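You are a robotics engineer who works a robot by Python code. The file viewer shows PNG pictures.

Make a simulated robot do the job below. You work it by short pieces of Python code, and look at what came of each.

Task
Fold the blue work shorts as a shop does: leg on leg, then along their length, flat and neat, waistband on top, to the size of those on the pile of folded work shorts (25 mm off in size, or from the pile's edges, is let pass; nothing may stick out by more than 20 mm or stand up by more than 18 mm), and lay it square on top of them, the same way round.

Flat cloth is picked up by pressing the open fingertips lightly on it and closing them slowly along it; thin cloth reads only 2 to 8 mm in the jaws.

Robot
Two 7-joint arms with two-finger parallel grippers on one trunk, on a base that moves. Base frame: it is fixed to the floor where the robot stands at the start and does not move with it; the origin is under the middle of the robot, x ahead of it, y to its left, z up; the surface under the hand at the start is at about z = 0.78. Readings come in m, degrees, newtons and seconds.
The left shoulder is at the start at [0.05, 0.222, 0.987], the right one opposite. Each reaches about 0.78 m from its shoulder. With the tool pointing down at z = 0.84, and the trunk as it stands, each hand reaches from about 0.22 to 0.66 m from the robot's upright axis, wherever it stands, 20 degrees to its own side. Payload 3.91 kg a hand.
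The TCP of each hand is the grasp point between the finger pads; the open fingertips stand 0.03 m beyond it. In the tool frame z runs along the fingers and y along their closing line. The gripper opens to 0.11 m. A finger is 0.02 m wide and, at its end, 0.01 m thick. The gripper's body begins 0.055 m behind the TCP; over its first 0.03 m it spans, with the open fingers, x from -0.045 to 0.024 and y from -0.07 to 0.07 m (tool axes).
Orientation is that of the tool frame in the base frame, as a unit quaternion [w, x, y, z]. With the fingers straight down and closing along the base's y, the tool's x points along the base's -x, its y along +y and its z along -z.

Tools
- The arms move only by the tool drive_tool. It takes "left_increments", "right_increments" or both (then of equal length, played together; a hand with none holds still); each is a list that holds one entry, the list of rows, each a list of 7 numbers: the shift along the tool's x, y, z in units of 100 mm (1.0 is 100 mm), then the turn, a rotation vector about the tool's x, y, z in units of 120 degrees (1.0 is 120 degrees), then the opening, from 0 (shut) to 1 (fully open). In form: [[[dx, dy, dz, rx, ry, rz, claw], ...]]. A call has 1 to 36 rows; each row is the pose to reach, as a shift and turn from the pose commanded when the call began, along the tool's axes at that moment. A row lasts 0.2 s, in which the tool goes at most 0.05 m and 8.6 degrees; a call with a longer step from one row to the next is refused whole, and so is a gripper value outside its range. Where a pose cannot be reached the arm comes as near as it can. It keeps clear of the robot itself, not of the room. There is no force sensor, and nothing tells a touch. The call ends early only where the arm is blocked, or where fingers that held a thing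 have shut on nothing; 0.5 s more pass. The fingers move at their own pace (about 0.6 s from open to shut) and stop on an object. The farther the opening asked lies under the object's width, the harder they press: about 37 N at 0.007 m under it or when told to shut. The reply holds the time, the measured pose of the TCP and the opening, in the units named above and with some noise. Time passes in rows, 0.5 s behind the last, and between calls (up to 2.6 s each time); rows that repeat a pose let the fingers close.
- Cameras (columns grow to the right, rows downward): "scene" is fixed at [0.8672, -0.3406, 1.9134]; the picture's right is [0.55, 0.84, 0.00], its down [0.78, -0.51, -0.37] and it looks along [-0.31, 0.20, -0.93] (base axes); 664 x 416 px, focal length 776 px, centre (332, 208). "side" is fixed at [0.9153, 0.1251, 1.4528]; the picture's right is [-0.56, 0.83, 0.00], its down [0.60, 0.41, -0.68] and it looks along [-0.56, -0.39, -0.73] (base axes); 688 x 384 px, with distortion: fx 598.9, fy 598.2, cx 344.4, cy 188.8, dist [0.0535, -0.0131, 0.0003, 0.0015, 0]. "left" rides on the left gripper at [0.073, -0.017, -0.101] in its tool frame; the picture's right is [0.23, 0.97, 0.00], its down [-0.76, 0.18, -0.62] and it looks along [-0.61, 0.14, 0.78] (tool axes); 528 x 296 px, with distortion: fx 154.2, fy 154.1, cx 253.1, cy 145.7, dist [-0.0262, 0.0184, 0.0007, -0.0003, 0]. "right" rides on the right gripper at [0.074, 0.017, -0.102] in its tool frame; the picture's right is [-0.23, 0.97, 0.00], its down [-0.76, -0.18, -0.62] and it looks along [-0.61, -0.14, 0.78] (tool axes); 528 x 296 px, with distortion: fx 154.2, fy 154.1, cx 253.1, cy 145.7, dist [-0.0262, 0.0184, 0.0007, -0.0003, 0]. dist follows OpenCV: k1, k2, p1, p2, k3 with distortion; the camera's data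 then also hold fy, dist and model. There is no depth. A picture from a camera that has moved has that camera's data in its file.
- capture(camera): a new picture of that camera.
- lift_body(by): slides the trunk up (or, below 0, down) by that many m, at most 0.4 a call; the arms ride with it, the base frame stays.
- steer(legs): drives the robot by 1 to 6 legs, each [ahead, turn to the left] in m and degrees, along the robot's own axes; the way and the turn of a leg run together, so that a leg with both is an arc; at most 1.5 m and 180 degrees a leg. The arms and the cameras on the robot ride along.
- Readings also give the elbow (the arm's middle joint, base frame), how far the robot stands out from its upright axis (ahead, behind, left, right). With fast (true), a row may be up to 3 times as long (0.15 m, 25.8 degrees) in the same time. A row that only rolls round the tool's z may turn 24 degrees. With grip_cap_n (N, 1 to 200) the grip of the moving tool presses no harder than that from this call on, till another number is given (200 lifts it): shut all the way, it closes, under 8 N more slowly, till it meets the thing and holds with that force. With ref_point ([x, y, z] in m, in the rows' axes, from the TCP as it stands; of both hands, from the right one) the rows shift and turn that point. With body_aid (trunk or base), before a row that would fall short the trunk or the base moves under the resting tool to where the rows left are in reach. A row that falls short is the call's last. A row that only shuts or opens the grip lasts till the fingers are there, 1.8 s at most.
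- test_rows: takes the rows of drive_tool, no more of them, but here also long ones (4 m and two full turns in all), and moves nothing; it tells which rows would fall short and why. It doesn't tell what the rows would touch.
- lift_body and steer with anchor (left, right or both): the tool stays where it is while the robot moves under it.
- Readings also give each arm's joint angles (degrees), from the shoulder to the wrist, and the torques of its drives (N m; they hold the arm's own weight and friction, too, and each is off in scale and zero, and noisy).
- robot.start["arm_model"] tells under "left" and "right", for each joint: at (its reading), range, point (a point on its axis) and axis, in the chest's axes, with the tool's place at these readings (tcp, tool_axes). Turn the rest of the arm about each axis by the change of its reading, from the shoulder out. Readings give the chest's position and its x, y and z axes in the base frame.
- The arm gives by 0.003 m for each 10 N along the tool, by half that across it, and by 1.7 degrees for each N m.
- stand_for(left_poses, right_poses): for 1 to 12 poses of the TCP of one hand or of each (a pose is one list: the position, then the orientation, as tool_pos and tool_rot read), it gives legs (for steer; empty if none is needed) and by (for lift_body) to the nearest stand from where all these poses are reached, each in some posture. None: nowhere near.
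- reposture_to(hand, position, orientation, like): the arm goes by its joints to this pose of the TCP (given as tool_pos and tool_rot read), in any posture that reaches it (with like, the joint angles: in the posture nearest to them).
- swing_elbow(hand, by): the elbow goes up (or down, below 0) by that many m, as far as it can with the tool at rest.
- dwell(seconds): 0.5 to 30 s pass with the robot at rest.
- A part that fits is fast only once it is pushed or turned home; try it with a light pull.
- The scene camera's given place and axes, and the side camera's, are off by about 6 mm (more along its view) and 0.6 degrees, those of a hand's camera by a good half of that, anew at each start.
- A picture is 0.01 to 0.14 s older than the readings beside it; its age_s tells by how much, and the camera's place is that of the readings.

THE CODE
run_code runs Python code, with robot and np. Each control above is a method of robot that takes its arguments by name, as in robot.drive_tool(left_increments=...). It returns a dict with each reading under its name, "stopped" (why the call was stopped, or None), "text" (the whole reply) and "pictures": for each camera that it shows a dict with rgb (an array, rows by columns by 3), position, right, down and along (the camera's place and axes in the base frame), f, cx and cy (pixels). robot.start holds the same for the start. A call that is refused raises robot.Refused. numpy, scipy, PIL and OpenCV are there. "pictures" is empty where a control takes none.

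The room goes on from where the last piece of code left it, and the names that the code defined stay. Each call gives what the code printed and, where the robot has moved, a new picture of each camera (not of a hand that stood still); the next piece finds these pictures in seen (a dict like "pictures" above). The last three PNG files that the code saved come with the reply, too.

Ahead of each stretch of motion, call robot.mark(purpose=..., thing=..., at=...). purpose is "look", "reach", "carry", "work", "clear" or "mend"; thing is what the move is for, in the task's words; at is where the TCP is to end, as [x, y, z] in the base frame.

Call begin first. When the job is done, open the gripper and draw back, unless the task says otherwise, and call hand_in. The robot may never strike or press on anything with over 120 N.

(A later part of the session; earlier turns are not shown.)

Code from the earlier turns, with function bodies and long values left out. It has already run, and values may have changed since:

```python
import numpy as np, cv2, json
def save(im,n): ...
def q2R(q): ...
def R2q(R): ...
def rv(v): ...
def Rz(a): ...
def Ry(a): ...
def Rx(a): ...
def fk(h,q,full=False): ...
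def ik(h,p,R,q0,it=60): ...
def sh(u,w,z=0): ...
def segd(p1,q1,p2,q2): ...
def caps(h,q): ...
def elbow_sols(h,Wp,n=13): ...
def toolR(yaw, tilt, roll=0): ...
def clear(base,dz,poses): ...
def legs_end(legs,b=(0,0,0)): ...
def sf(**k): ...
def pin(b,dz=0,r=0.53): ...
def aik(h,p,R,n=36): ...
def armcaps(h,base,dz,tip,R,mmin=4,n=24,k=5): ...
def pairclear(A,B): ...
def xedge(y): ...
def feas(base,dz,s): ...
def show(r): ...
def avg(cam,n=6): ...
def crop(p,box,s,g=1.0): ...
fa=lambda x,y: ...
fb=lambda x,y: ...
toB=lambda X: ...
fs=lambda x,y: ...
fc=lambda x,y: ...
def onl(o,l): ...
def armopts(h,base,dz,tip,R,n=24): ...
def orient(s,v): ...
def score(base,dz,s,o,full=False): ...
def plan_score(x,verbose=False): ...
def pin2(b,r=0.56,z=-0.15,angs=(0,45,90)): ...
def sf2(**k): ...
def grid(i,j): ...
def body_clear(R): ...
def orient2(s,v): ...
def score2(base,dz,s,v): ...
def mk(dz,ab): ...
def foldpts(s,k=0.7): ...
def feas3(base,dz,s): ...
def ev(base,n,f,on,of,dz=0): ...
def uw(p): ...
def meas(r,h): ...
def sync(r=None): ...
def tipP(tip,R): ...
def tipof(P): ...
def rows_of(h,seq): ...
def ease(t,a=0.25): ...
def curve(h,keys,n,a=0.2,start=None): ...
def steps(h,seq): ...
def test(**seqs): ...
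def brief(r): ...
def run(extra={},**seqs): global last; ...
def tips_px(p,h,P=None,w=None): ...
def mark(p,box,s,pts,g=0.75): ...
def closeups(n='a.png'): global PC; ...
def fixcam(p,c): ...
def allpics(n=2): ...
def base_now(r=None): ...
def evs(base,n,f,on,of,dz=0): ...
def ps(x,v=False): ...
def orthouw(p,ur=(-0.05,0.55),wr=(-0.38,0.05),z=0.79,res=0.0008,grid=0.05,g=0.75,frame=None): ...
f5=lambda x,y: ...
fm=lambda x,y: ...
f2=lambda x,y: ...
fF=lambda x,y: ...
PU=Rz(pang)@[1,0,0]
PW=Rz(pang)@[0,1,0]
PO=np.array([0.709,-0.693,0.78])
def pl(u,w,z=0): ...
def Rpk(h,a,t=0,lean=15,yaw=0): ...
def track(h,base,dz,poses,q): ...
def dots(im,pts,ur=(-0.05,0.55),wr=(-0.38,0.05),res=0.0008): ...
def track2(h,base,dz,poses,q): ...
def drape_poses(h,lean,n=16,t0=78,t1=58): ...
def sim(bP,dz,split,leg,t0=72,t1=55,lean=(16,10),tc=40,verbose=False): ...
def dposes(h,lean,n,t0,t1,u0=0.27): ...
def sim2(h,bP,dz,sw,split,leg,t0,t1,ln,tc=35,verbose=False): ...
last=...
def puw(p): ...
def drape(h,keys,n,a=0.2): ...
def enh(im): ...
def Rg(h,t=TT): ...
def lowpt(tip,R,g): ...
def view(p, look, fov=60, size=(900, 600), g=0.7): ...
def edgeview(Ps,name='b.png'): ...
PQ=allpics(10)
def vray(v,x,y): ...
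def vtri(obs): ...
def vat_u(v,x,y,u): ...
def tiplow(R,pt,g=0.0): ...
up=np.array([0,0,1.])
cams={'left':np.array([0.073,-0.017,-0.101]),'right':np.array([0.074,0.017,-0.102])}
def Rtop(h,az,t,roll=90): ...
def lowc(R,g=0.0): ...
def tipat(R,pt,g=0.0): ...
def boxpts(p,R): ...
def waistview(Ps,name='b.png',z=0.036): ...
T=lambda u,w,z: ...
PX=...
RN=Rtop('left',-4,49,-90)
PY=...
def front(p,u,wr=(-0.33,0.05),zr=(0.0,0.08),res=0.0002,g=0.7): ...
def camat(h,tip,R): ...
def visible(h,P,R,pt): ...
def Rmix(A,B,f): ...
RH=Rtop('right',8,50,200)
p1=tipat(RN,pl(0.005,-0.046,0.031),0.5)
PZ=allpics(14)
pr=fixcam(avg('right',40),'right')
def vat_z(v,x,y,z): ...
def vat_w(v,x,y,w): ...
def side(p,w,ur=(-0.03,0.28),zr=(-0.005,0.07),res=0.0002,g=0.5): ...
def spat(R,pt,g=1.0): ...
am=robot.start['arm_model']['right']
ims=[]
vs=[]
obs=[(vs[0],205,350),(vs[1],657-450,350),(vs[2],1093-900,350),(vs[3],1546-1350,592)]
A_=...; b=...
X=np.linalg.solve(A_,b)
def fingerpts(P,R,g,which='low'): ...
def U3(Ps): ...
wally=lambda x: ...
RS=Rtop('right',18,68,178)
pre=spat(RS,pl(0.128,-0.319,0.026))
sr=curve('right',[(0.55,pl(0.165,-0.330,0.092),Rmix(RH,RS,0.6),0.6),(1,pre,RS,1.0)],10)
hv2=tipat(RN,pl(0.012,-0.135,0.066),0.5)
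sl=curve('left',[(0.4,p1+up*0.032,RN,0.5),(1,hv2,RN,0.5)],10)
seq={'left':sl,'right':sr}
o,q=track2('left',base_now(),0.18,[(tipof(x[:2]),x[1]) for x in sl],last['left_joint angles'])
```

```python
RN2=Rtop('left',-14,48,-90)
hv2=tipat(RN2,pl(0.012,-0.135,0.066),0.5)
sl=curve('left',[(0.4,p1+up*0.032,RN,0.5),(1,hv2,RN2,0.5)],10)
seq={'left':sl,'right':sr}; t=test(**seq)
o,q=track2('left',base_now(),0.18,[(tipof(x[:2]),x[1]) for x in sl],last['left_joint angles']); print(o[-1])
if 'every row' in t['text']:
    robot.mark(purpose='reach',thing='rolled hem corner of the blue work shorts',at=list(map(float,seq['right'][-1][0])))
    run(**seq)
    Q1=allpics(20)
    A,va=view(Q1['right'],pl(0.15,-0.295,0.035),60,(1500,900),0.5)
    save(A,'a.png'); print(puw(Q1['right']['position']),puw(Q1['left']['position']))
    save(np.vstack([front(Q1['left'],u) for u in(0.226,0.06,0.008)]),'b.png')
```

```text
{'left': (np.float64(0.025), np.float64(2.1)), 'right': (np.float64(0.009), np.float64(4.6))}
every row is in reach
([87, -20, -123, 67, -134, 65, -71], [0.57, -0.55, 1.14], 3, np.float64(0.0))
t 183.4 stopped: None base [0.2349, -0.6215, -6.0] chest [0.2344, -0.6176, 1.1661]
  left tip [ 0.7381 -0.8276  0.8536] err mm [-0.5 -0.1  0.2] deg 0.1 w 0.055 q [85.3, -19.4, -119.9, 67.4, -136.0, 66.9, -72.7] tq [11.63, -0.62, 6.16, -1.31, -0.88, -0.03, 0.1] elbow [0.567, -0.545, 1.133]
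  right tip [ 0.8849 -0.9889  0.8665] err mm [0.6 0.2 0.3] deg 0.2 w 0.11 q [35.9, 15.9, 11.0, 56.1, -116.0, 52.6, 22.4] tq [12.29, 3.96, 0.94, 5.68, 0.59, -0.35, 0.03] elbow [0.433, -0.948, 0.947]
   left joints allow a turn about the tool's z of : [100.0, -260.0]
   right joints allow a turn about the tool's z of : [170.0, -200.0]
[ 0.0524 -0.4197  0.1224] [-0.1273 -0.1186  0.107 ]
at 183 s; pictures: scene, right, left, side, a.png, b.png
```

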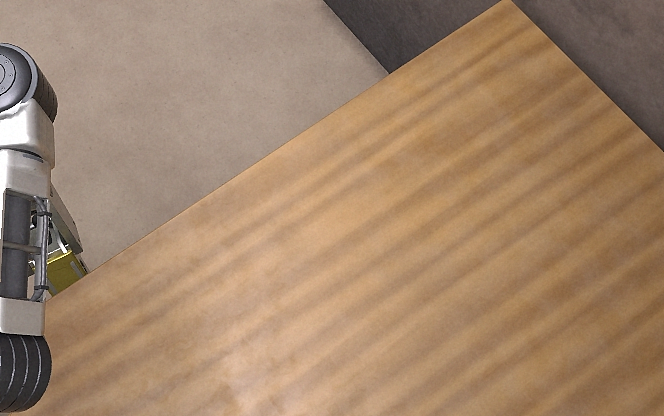

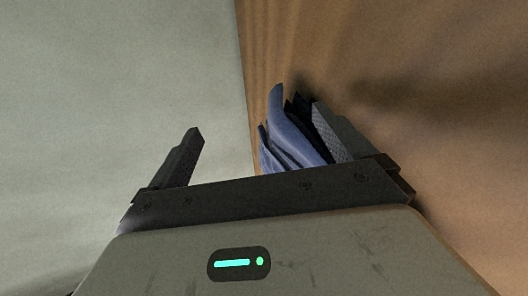

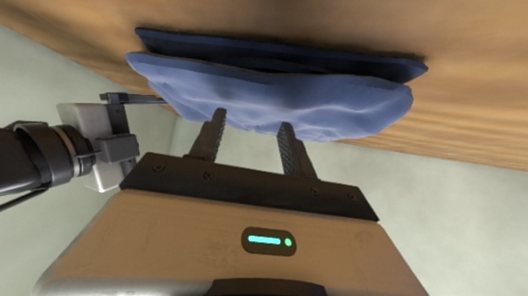

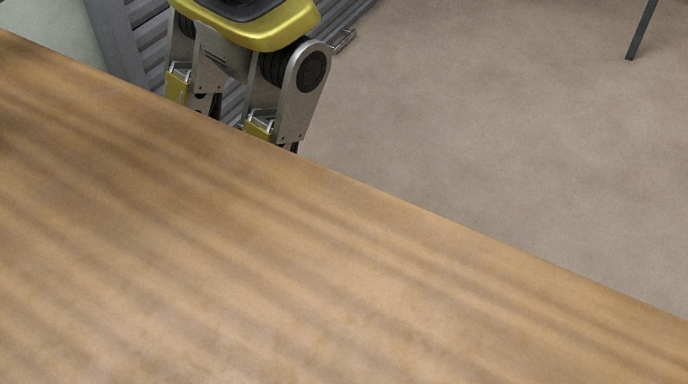

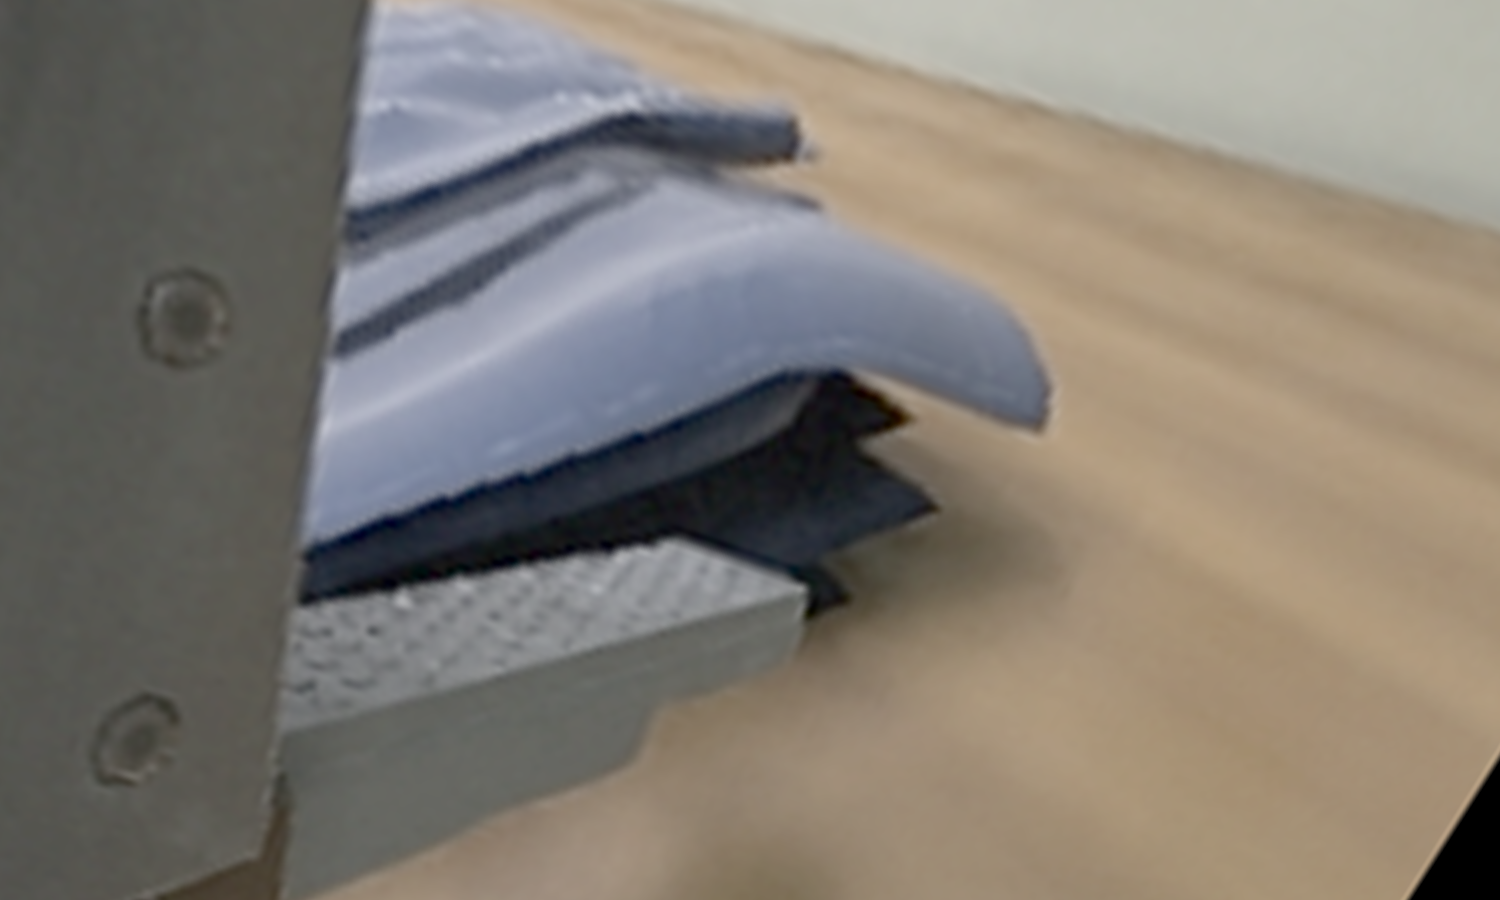

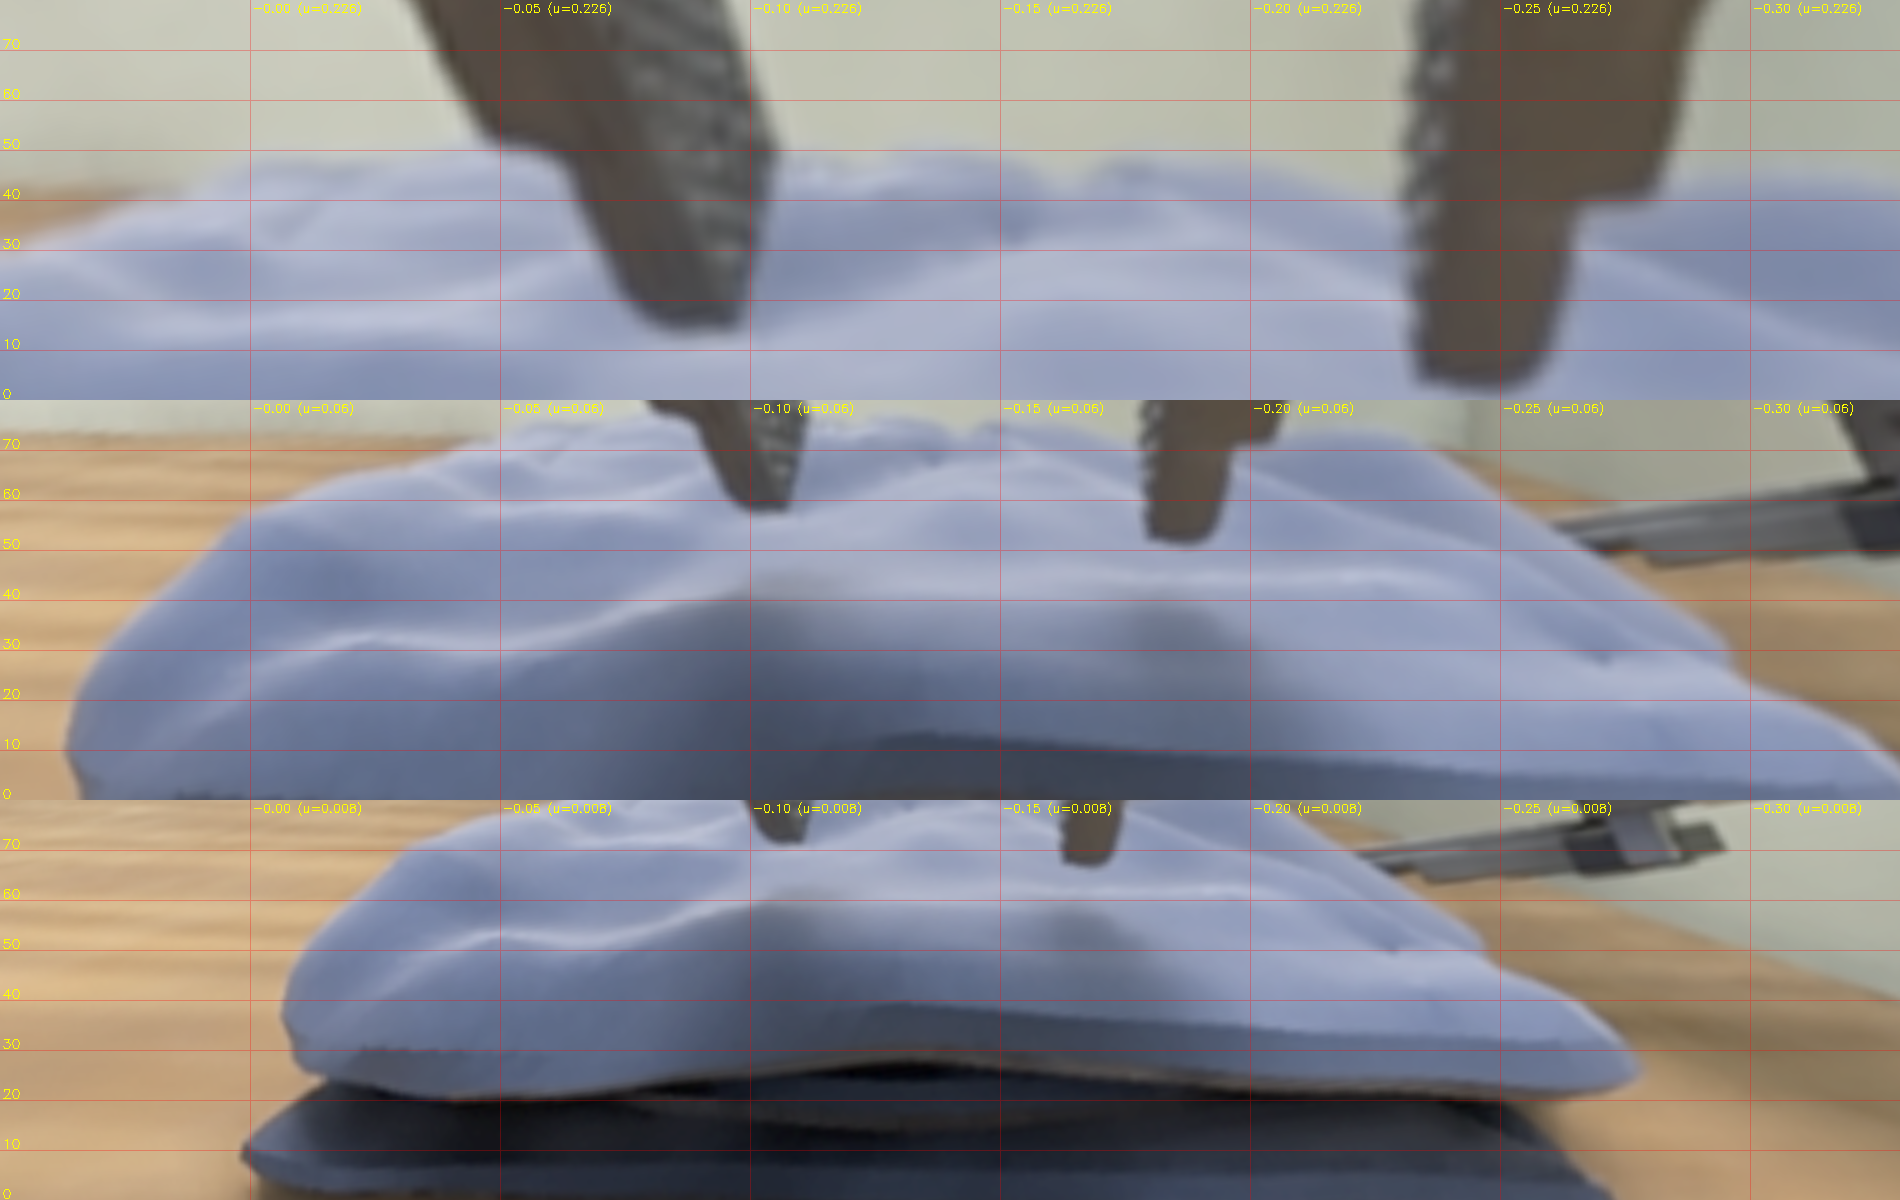

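```python
SP=lambda u,w,z,R=RS: spat(R,pl(u,w,z))
sr=curve('right',[(0.55,SP(0.143,-0.2995,0.025),RS,1.0),(1,SP(0.143,-0.297,0.039),RS,1.0)],9)
p2=tipat(RN2,pl(0.020,-0.137,0.035),0.5)
sl=curve('left',[(1,p2,RN2,0.5)],7); sl=sl+[sl[-1]]*2
seq={'left':sl,'right':sr}; t=test(**seq)
if 'every row' in t['text']:
    robot.mark(purpose='work',thing='near fold and hem corner of the blue work shorts',at=list(map(float,seq['right'][-1][0])))
    run(**seq)
    Q2=allpics(20)
    A,va=view(Q2['right'],pl(0.15,-0.285,0.04),60,(1500,900),0.5)
    save(A,'a.png'); print(puw(Q2['right']['position']),puw(Q2['left']['position']))
    save(np.vstack([front(Q2['left'],u) for u in(0.14,0.05,0.008)]),'b.png')
```

```text
{'left': (np.float64(0.006), np.float64(0.0)), 'right': (np.float64(0.007), np.float64(0.0))}
every row is in reach
t 185.7 stopped: None base [0.2349, -0.6215, -6.0] chest [0.2343, -0.6176, 1.1672]
  left tip [ 0.7467 -0.8284  0.8229] err mm [-0.1  0.5  0.5] deg 0.1 w 0.055 q [78.4, -19.9, -119.5, 60.6, -141.2, 64.7, -75.0] tq [11.22, -1.49, 5.98, -1.09, -0.62, -0.09, 0.08] elbow [0.56, -0.547, 1.102]
  right tip [ 0.8981 -0.9657  0.8797] err mm [0.6 0.2 0.5] deg 0.2 w 0.11 q [37.1, 14.1, 8.6, 57.5, -119.2, 51.1, 26.7] tq [12.32, 3.58, 0.77, 5.51, 0.58, -0.31, 0.02] elbow [0.441, -0.939, 0.95]
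   left joints allow a turn about the tool's z of : [100.0, -260.0]
   right joints allow a turn about the tool's z of : [170.0, -200.0]
[ 0.0674 -0.3975  0.1356] [-0.1188 -0.1201  0.076 ]
at 186 s; pictures: scene, right, left, side, a.png, b.png
```

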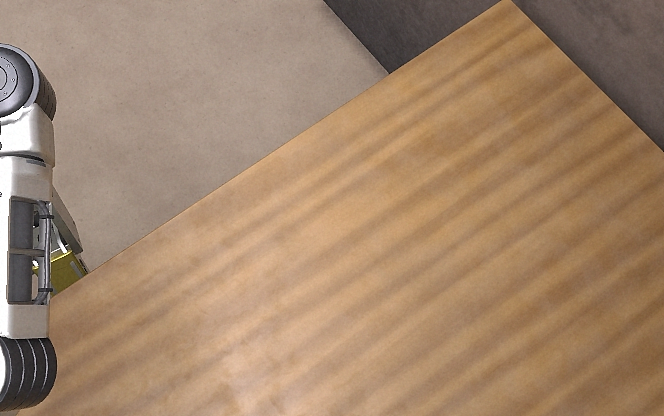

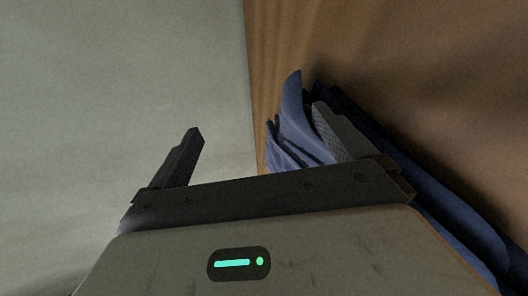

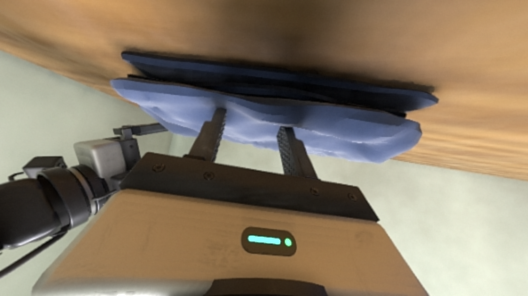

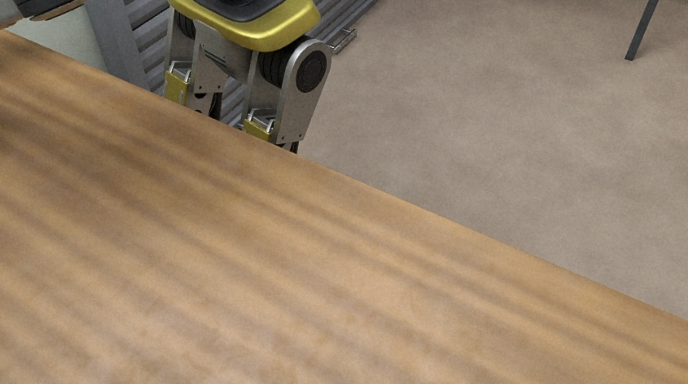

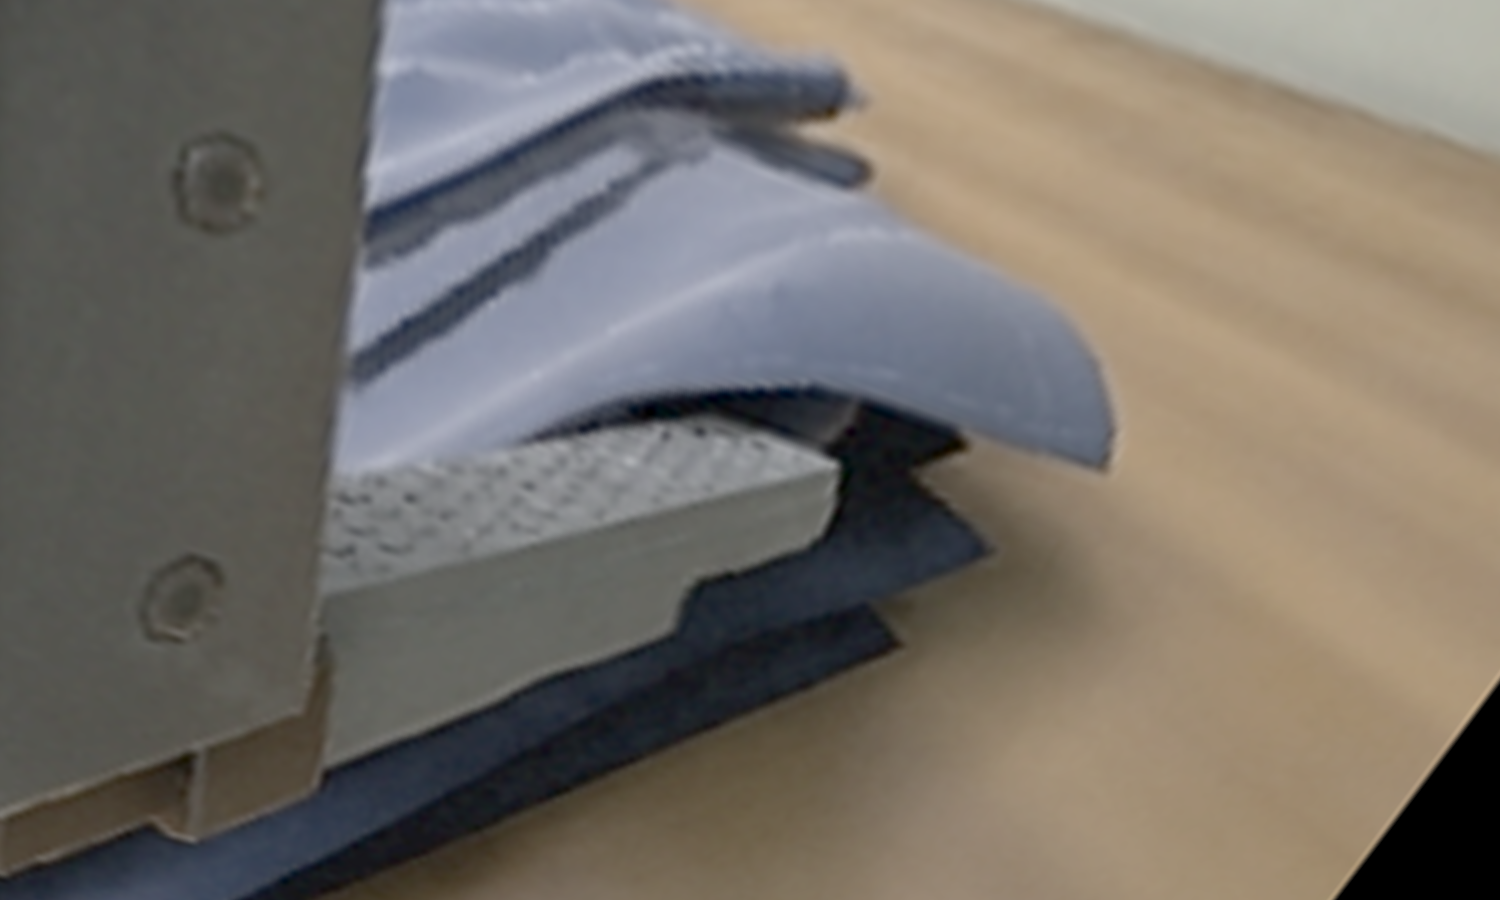

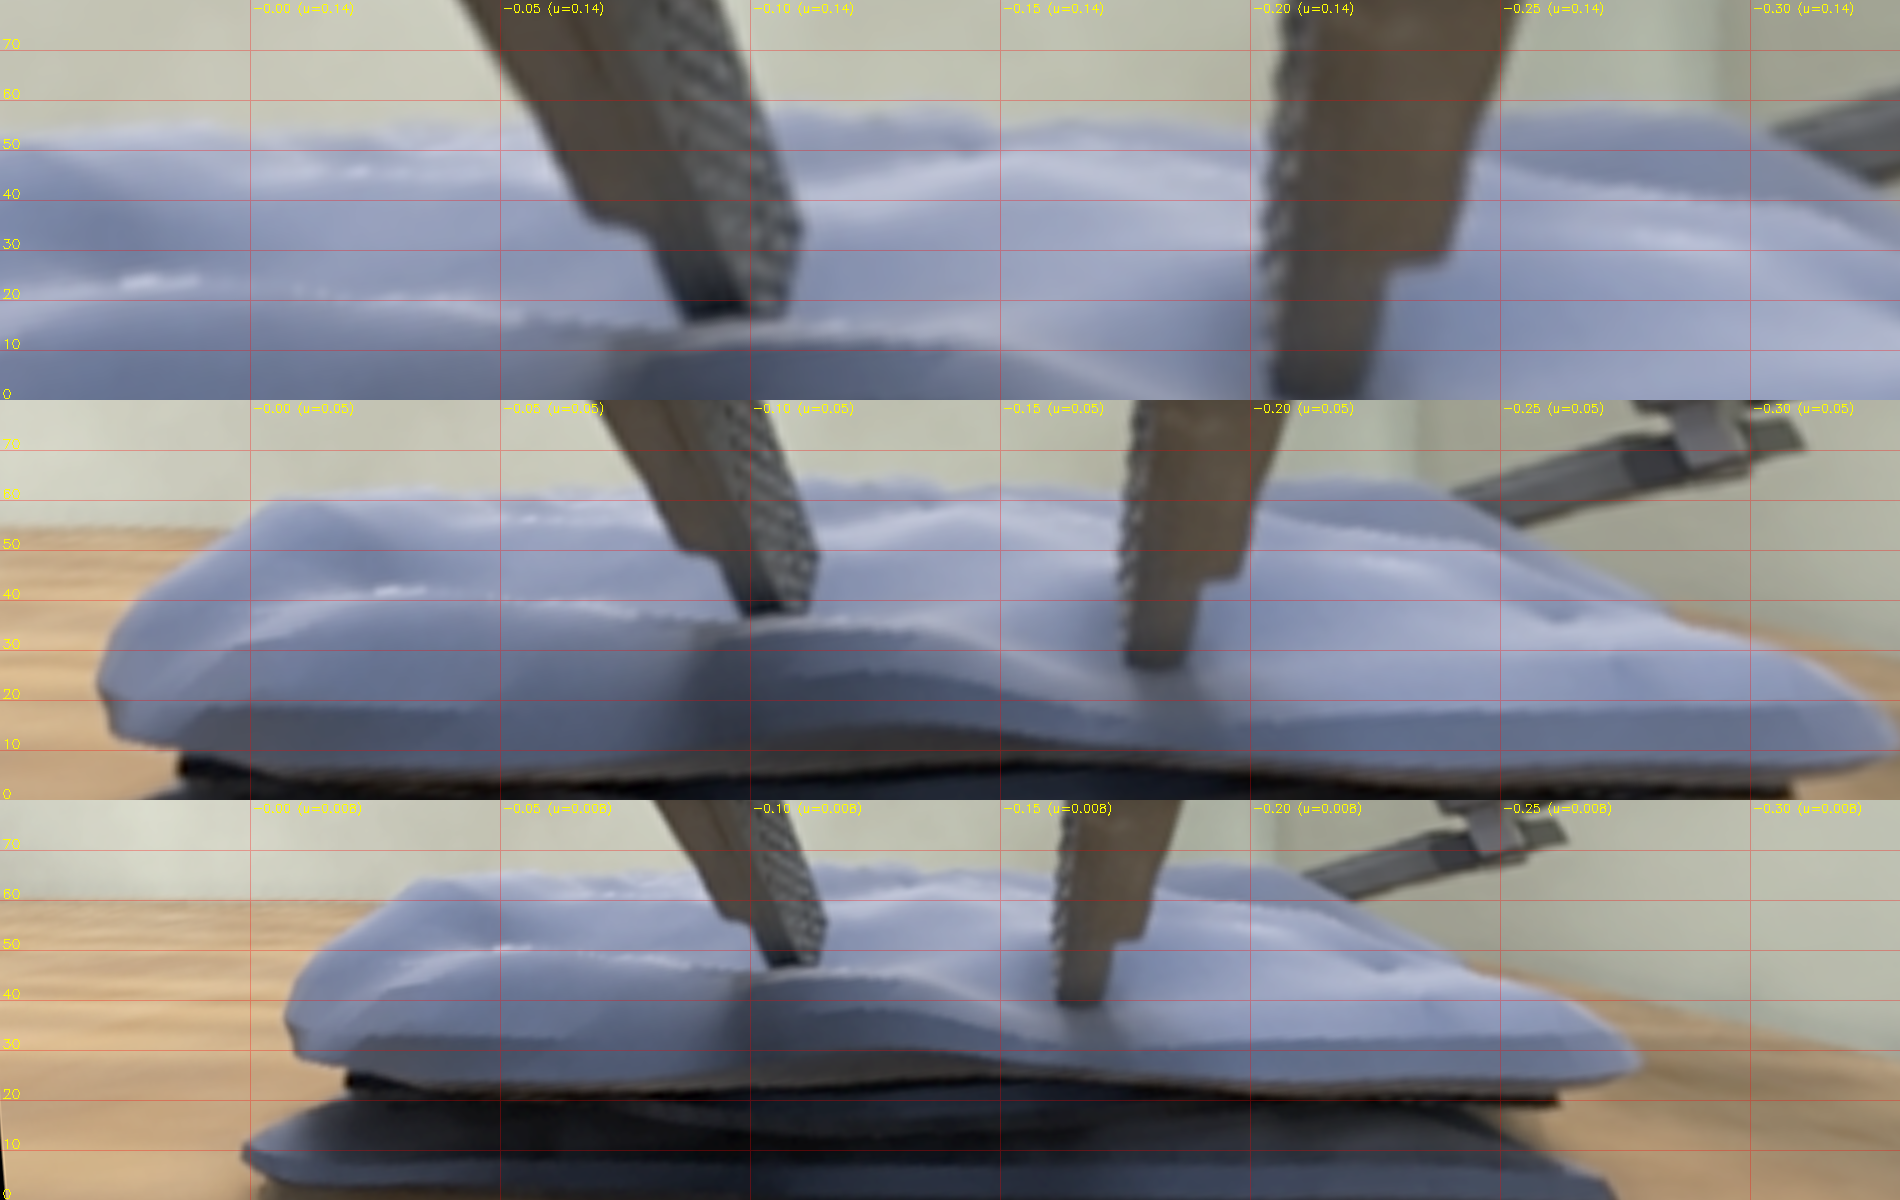

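```python
rows=[]
for w in(-0.275,-0.285,-0.295):
    rows.append(np.hstack([side(p,w,ur=(0.11,0.22),zr=(0.005,0.06),res=0.0002,g=0.4) for p in(pr,Q1['right'],Q2['right'])]))
save(np.vstack(rows),'a.png')
```

```text
at 186 s; pictures: a.png
```

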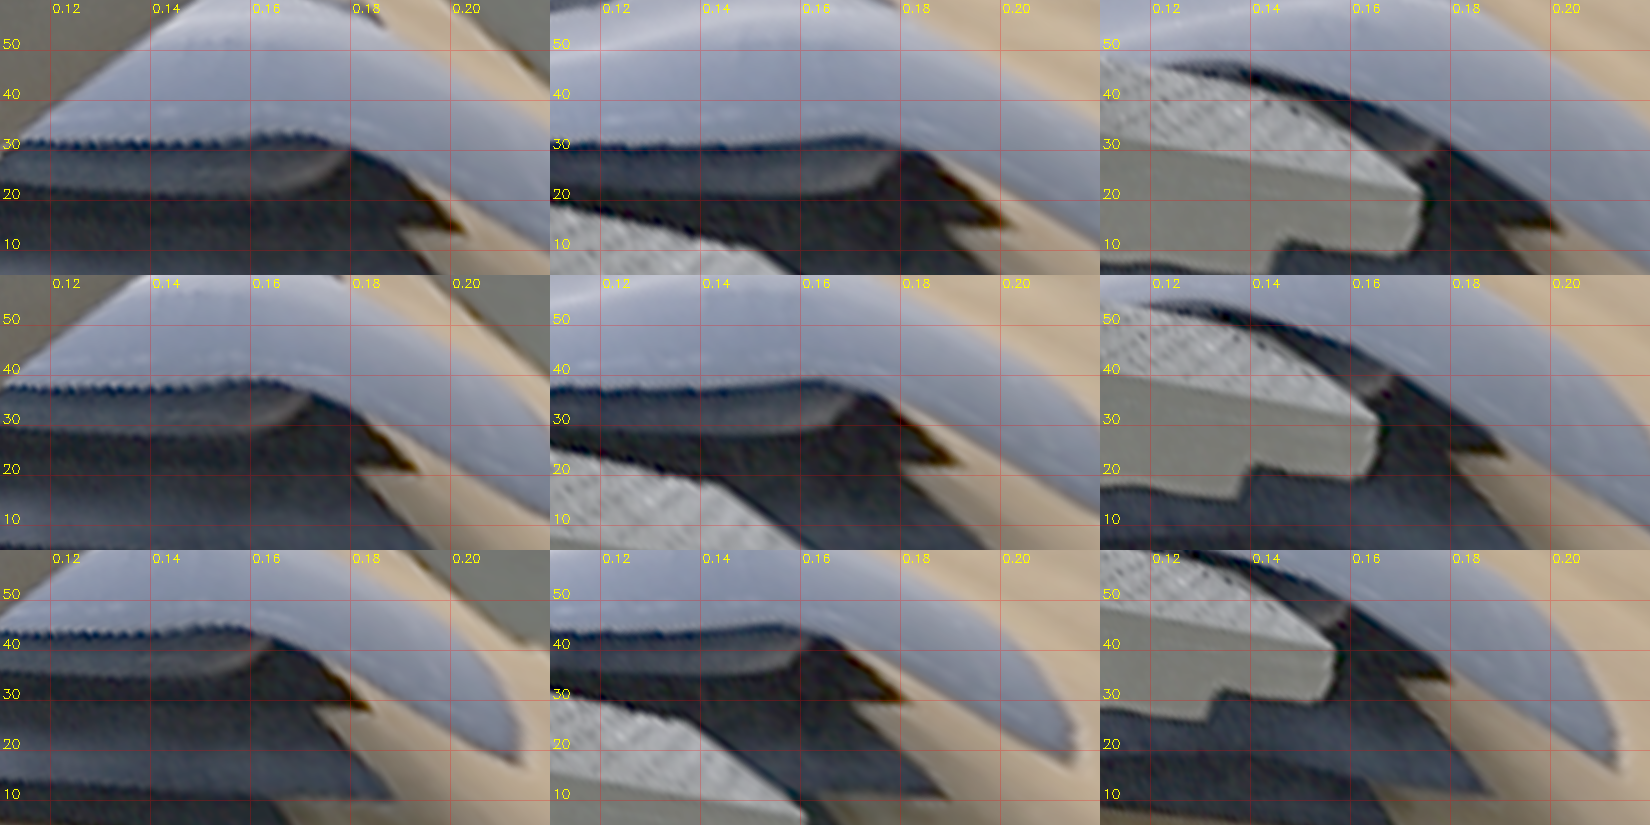

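```python
RS2=Rtop('right',36,72,180)
sr=curve('right',[(1,SP(0.147,-0.275,0.037,RS2),RS2,1.0)],8)
o,q=track2('right',base_now(),0.18,[(tipof(x[:2]),x[1]) for x in sr],last['right_joint angles'])
def chk(sr,o):
  for s,x in zip(sr,o):
    F=U3(fingerpts(s[0],s[1],s[2])); B_=U3(boxpts(*s[:2])); c=s[0]+s[1]@cams['right']; Bo=B_[B_[:,1]>-0.30]; wr=tipof(s[:2])-0.22*s[1][:,2]
    print('fing maxw %.3f minz %.3f'%(F[:,1].max(),F[:,2].min()),'body z over cloth %.3f'%(Bo[:,2].min() if len(Bo) else 9),'cam-wall %.3f wrist-wall %.3f'%(c[1]-wally(c[0]),wr[1]-wally(wr[0])),x)
chk(sr,o)
seq={'right':sr}; t=test(**seq)
```

```text
fing maxw -0.285 minz 0.039 body z over cloth 0.064 cam-wall 0.090 wrist-wall 0.134 ([37, 14, 9, 57, -118, 52, 25], [0.44, -0.94, 0.95], 37, np.float64(0.0))
fing maxw -0.282 minz 0.038 body z over cloth 0.064 cam-wall 0.089 wrist-wall 0.129 ([39, 15, 9, 54, -115, 54, 22], [0.45, -0.94, 0.96], 38, np.float64(0.0))
fing maxw -0.279 minz 0.038 body z over cloth 0.063 cam-wall 0.088 wrist-wall 0.123 ([40, 15, 9, 51, -112, 56, 18], [0.45, -0.94, 0.96], 38, np.float64(0.0))
fing maxw -0.276 minz 0.038 body z over cloth 0.062 cam-wall 0.088 wrist-wall 0.117 ([42, 15, 10, 48, -110, 58, 14], [0.46, -0.95, 0.97], 38, np.float64(0.0))
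fing maxw -0.272 minz 0.038 body z over cloth 0.061 cam-wall 0.088 wrist-wall 0.112 ([44, 16, 10, 44, -108, 60, 11], [0.46, -0.95, 0.97], 39, np.float64(0.0))
fing maxw -0.269 minz 0.037 body z over cloth 0.060 cam-wall 0.088 wrist-wall 0.106 ([46, 16, 10, 40, -106, 63, 7], [0.47, -0.95, 0.98], 38, np.float64(0.0))
fing maxw -0.266 minz 0.037 body z over cloth 0.059 cam-wall 0.089 wrist-wall 0.102 ([48, 16, 10, 35, -105, 65, 3], [0.48, -0.95, 0.99], 33, np.float64(0.0))
fing maxw -0.265 minz 0.037 body z over cloth 0.059 cam-wall 0.089 wrist-wall 0.100 ([49, 16, 10, 33, -104, 65, 2], [0.48, -0.96, 1.0], 31, np.float64(0.0))
{'right': (np.float64(0.003), np.float64(2.8))}
every row is in reach
at 186 s; pictures: scene, side
```

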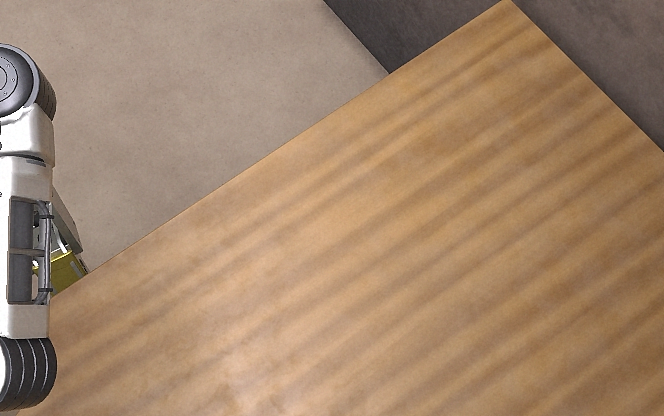

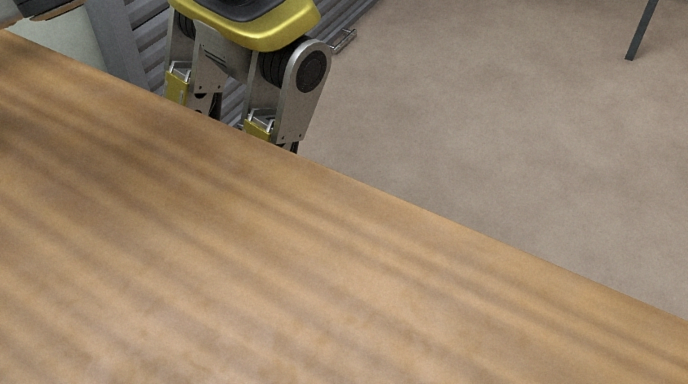

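```python
robot.mark(purpose='mend',thing='rolled hem corner of the blue work shorts',at=list(map(float,seq['right'][-1][0])))
run(**seq)
Q3=allpics(24)
A,va=view(Q3['right'],pl(0.16,-0.28,0.04),60,(1500,900),0.5)
save(A,'a.png'); print(puw(Q3['right']['position']))
save(np.vstack([front(Q3['left'],0.15),front(Q2['left'],0.15)]),'b.png')
```

```text
t 187.6 stopped: None base [0.2349, -0.6215, -6.0] chest [0.2343, -0.6176, 1.1672]
  left tip [ 0.7468 -0.8284  0.8229] err mm [0.  0.5 0.5] deg 0.1 w 0.055 q [78.4, -19.9, -119.5, 60.6, -141.2, 64.7, -75.0] tq [11.26, -1.95, 5.92, -1.25, -0.69, -0.06, 0.07] elbow [0.56, -0.547, 1.102]
  right tip [ 0.8939 -0.9413  0.8794] err mm [0.7 0.5 0.5] deg 0.3 w 0.11 q [49.4, 16.5, 9.7, 32.6, -103.7, 65.3, 1.6] tq [13.21, 2.37, 1.0, 5.13, 0.91, 0.0, -0.04] elbow [0.479, -0.956, 0.997]
   right joints allow a turn about the tool's z of : [170.0, -170.0]
[ 0.1015 -0.3995  0.1233]
at 189 s; pictures: scene, right, side, a.png, b.png
```

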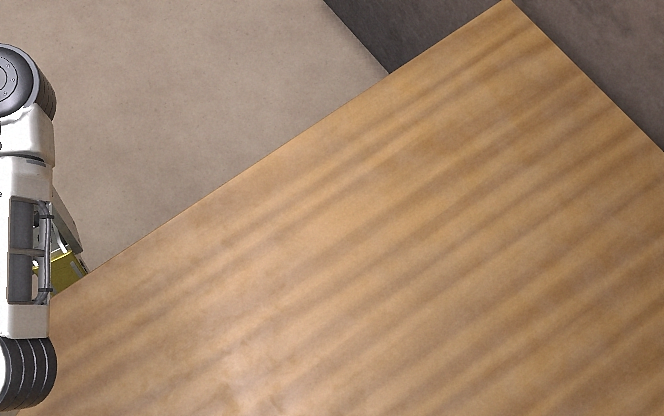

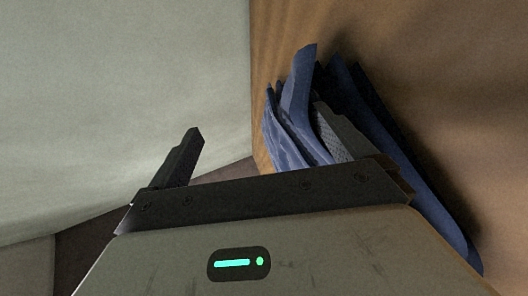

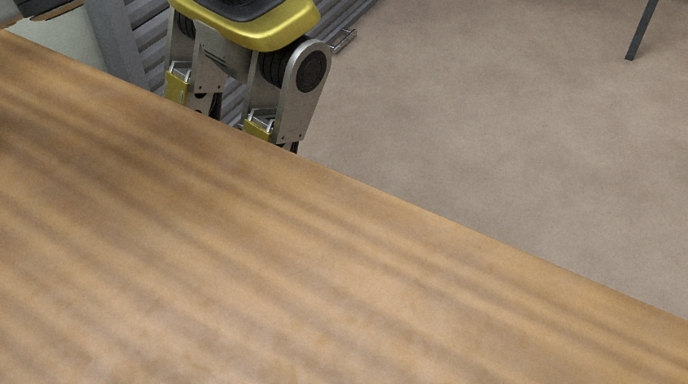

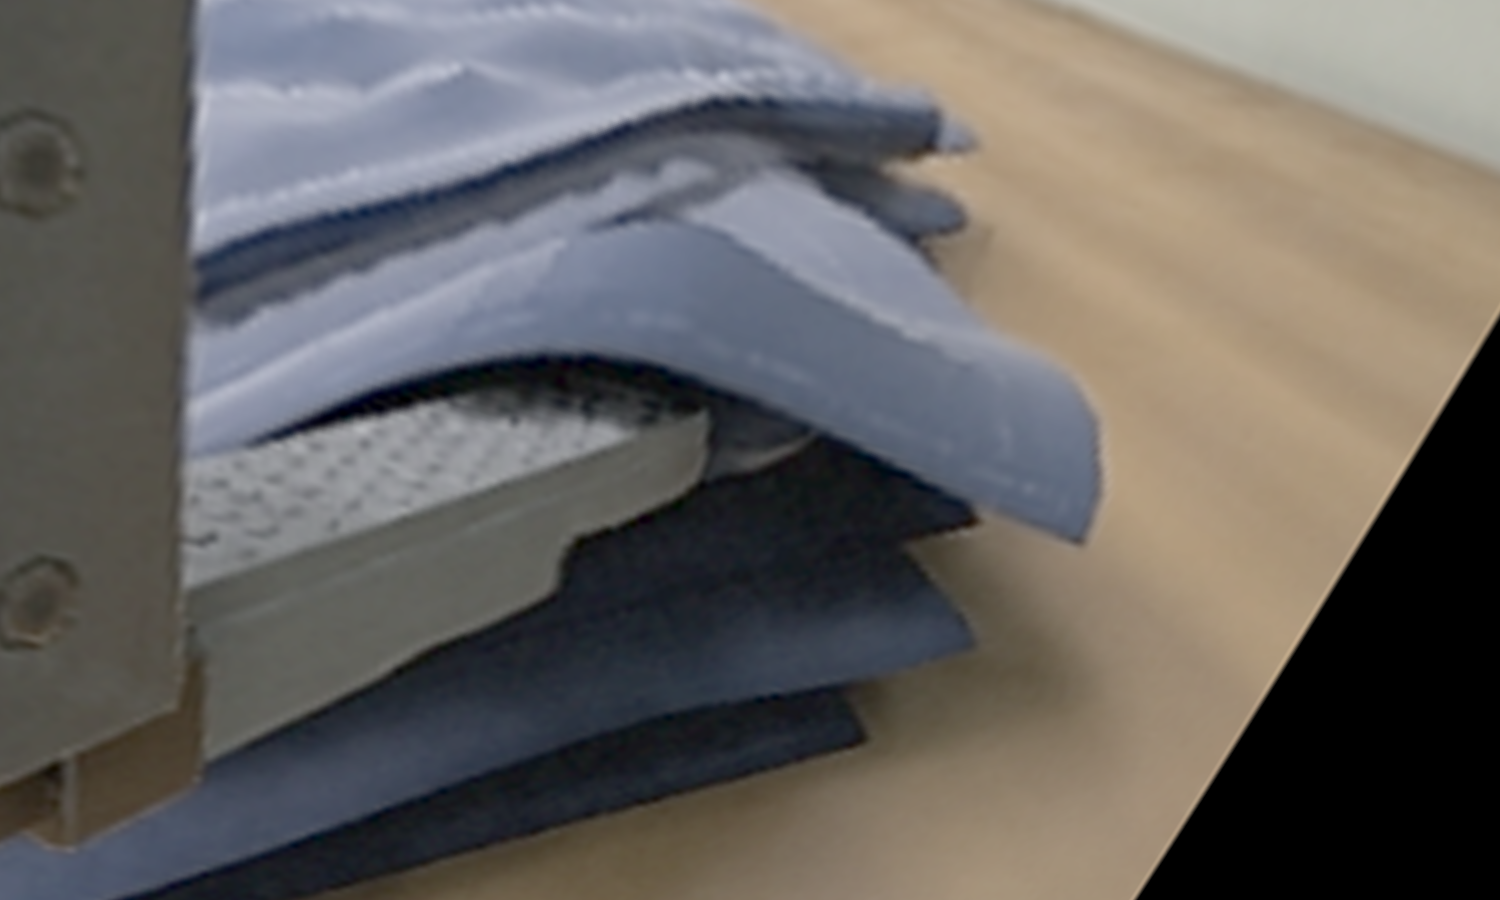

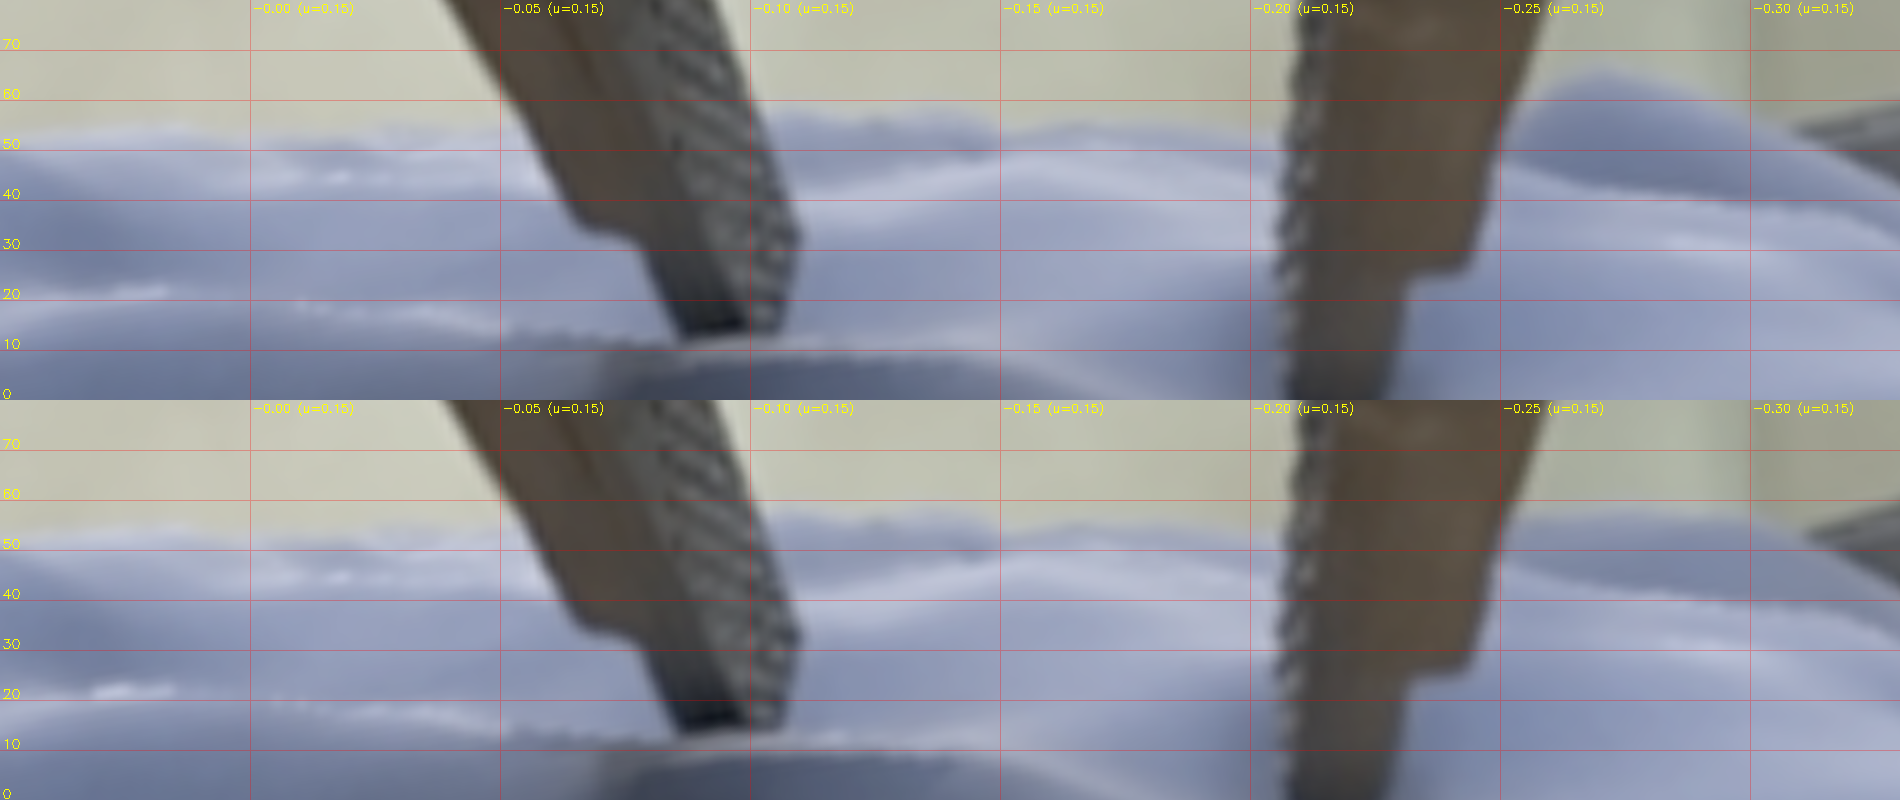

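```python
RS3=Rtop('right',32,73,183)
sr=curve('right',[(0.4,SP(0.156,-0.269,0.041,Rmix(RS2,RS3,0.4)),Rmix(RS2,RS3,0.4),1.0),(1,SP(0.166,-0.262,0.064,RS3),RS3,1.0)],8)
o,q=track2('right',base_now(),0.18,[(tipof(x[:2]),x[1]) for x in sr],last['right_joint angles']); chk(sr[1::3],o[1::3])
seq={'right':sr}; t=test(**seq)
if 'every row' in t['text']:
    robot.mark(purpose='mend',thing='rolled hem corner of the blue work shorts',at=list(map(float,seq['right'][-1][0])))
    run(**seq)
    Q4=allpics(24)
    A,va=view(Q4['right'],pl(0.17,-0.275,0.045),60,(1500,900),0.45)
    save(A,'a.png'); print(puw(Q4['right']['position']))
    save(np.vstack([front(Q4['left'],0.17,zr=(0.0,0.1))]),'b.png')
```

```text
fing maxw -0.262 minz 0.038 body z over cloth 0.060 cam-wall 0.092 wrist-wall 0.105 ([50, 16, 10, 32, -104, 64, 2], [0.48, -0.95, 1.0], 30, np.float64(0.0))
fing maxw -0.256 minz 0.048 body z over cloth 0.069 cam-wall 0.098 wrist-wall 0.114 ([49, 15, 9, 35, -105, 62, 7], [0.48, -0.95, 1.0], 33, np.float64(0.0))
fing maxw -0.252 minz 0.063 body z over cloth 0.085 cam-wall 0.102 wrist-wall 0.121 ([49, 15, 9, 39, -107, 61, 12], [0.48, -0.95, 0.99], 37, np.float64(0.0))
{'right': (np.float64(0.007), np.float64(0.9))}
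every row is in reach
t 191.2 stopped: None base [0.2349, -0.6215, -6.0] chest [0.2343, -0.6176, 1.1672]
  left tip [ 0.7469 -0.8284  0.8229] err mm [0.1 0.5 0.5] deg 0.1 w 0.055 q [78.4, -19.9, -119.5, 60.6, -141.2, 64.7, -75.0] tq [11.29, -1.92, 5.98, -1.19, -0.65, -0.04, 0.07] elbow [0.56, -0.547, 1.102]
  right tip [ 0.9143 -0.9317  0.9064] err mm [1.1 0.1 0.4] deg 0.2 w 0.11 q [48.9, 14.7, 8.3, 39.0, -106.0, 60.6, 12.3] tq [14.07, 2.27, 0.65, 5.3, 0.83, -0.13, 0.0] elbow [0.48, -0.946, 0.993]
   right joints allow a turn about the tool's z of : [160.0, -180.0]
[ 0.1116 -0.3868  0.1444]
at 192 s; pictures: scene, right, side, a.png, b.png
```

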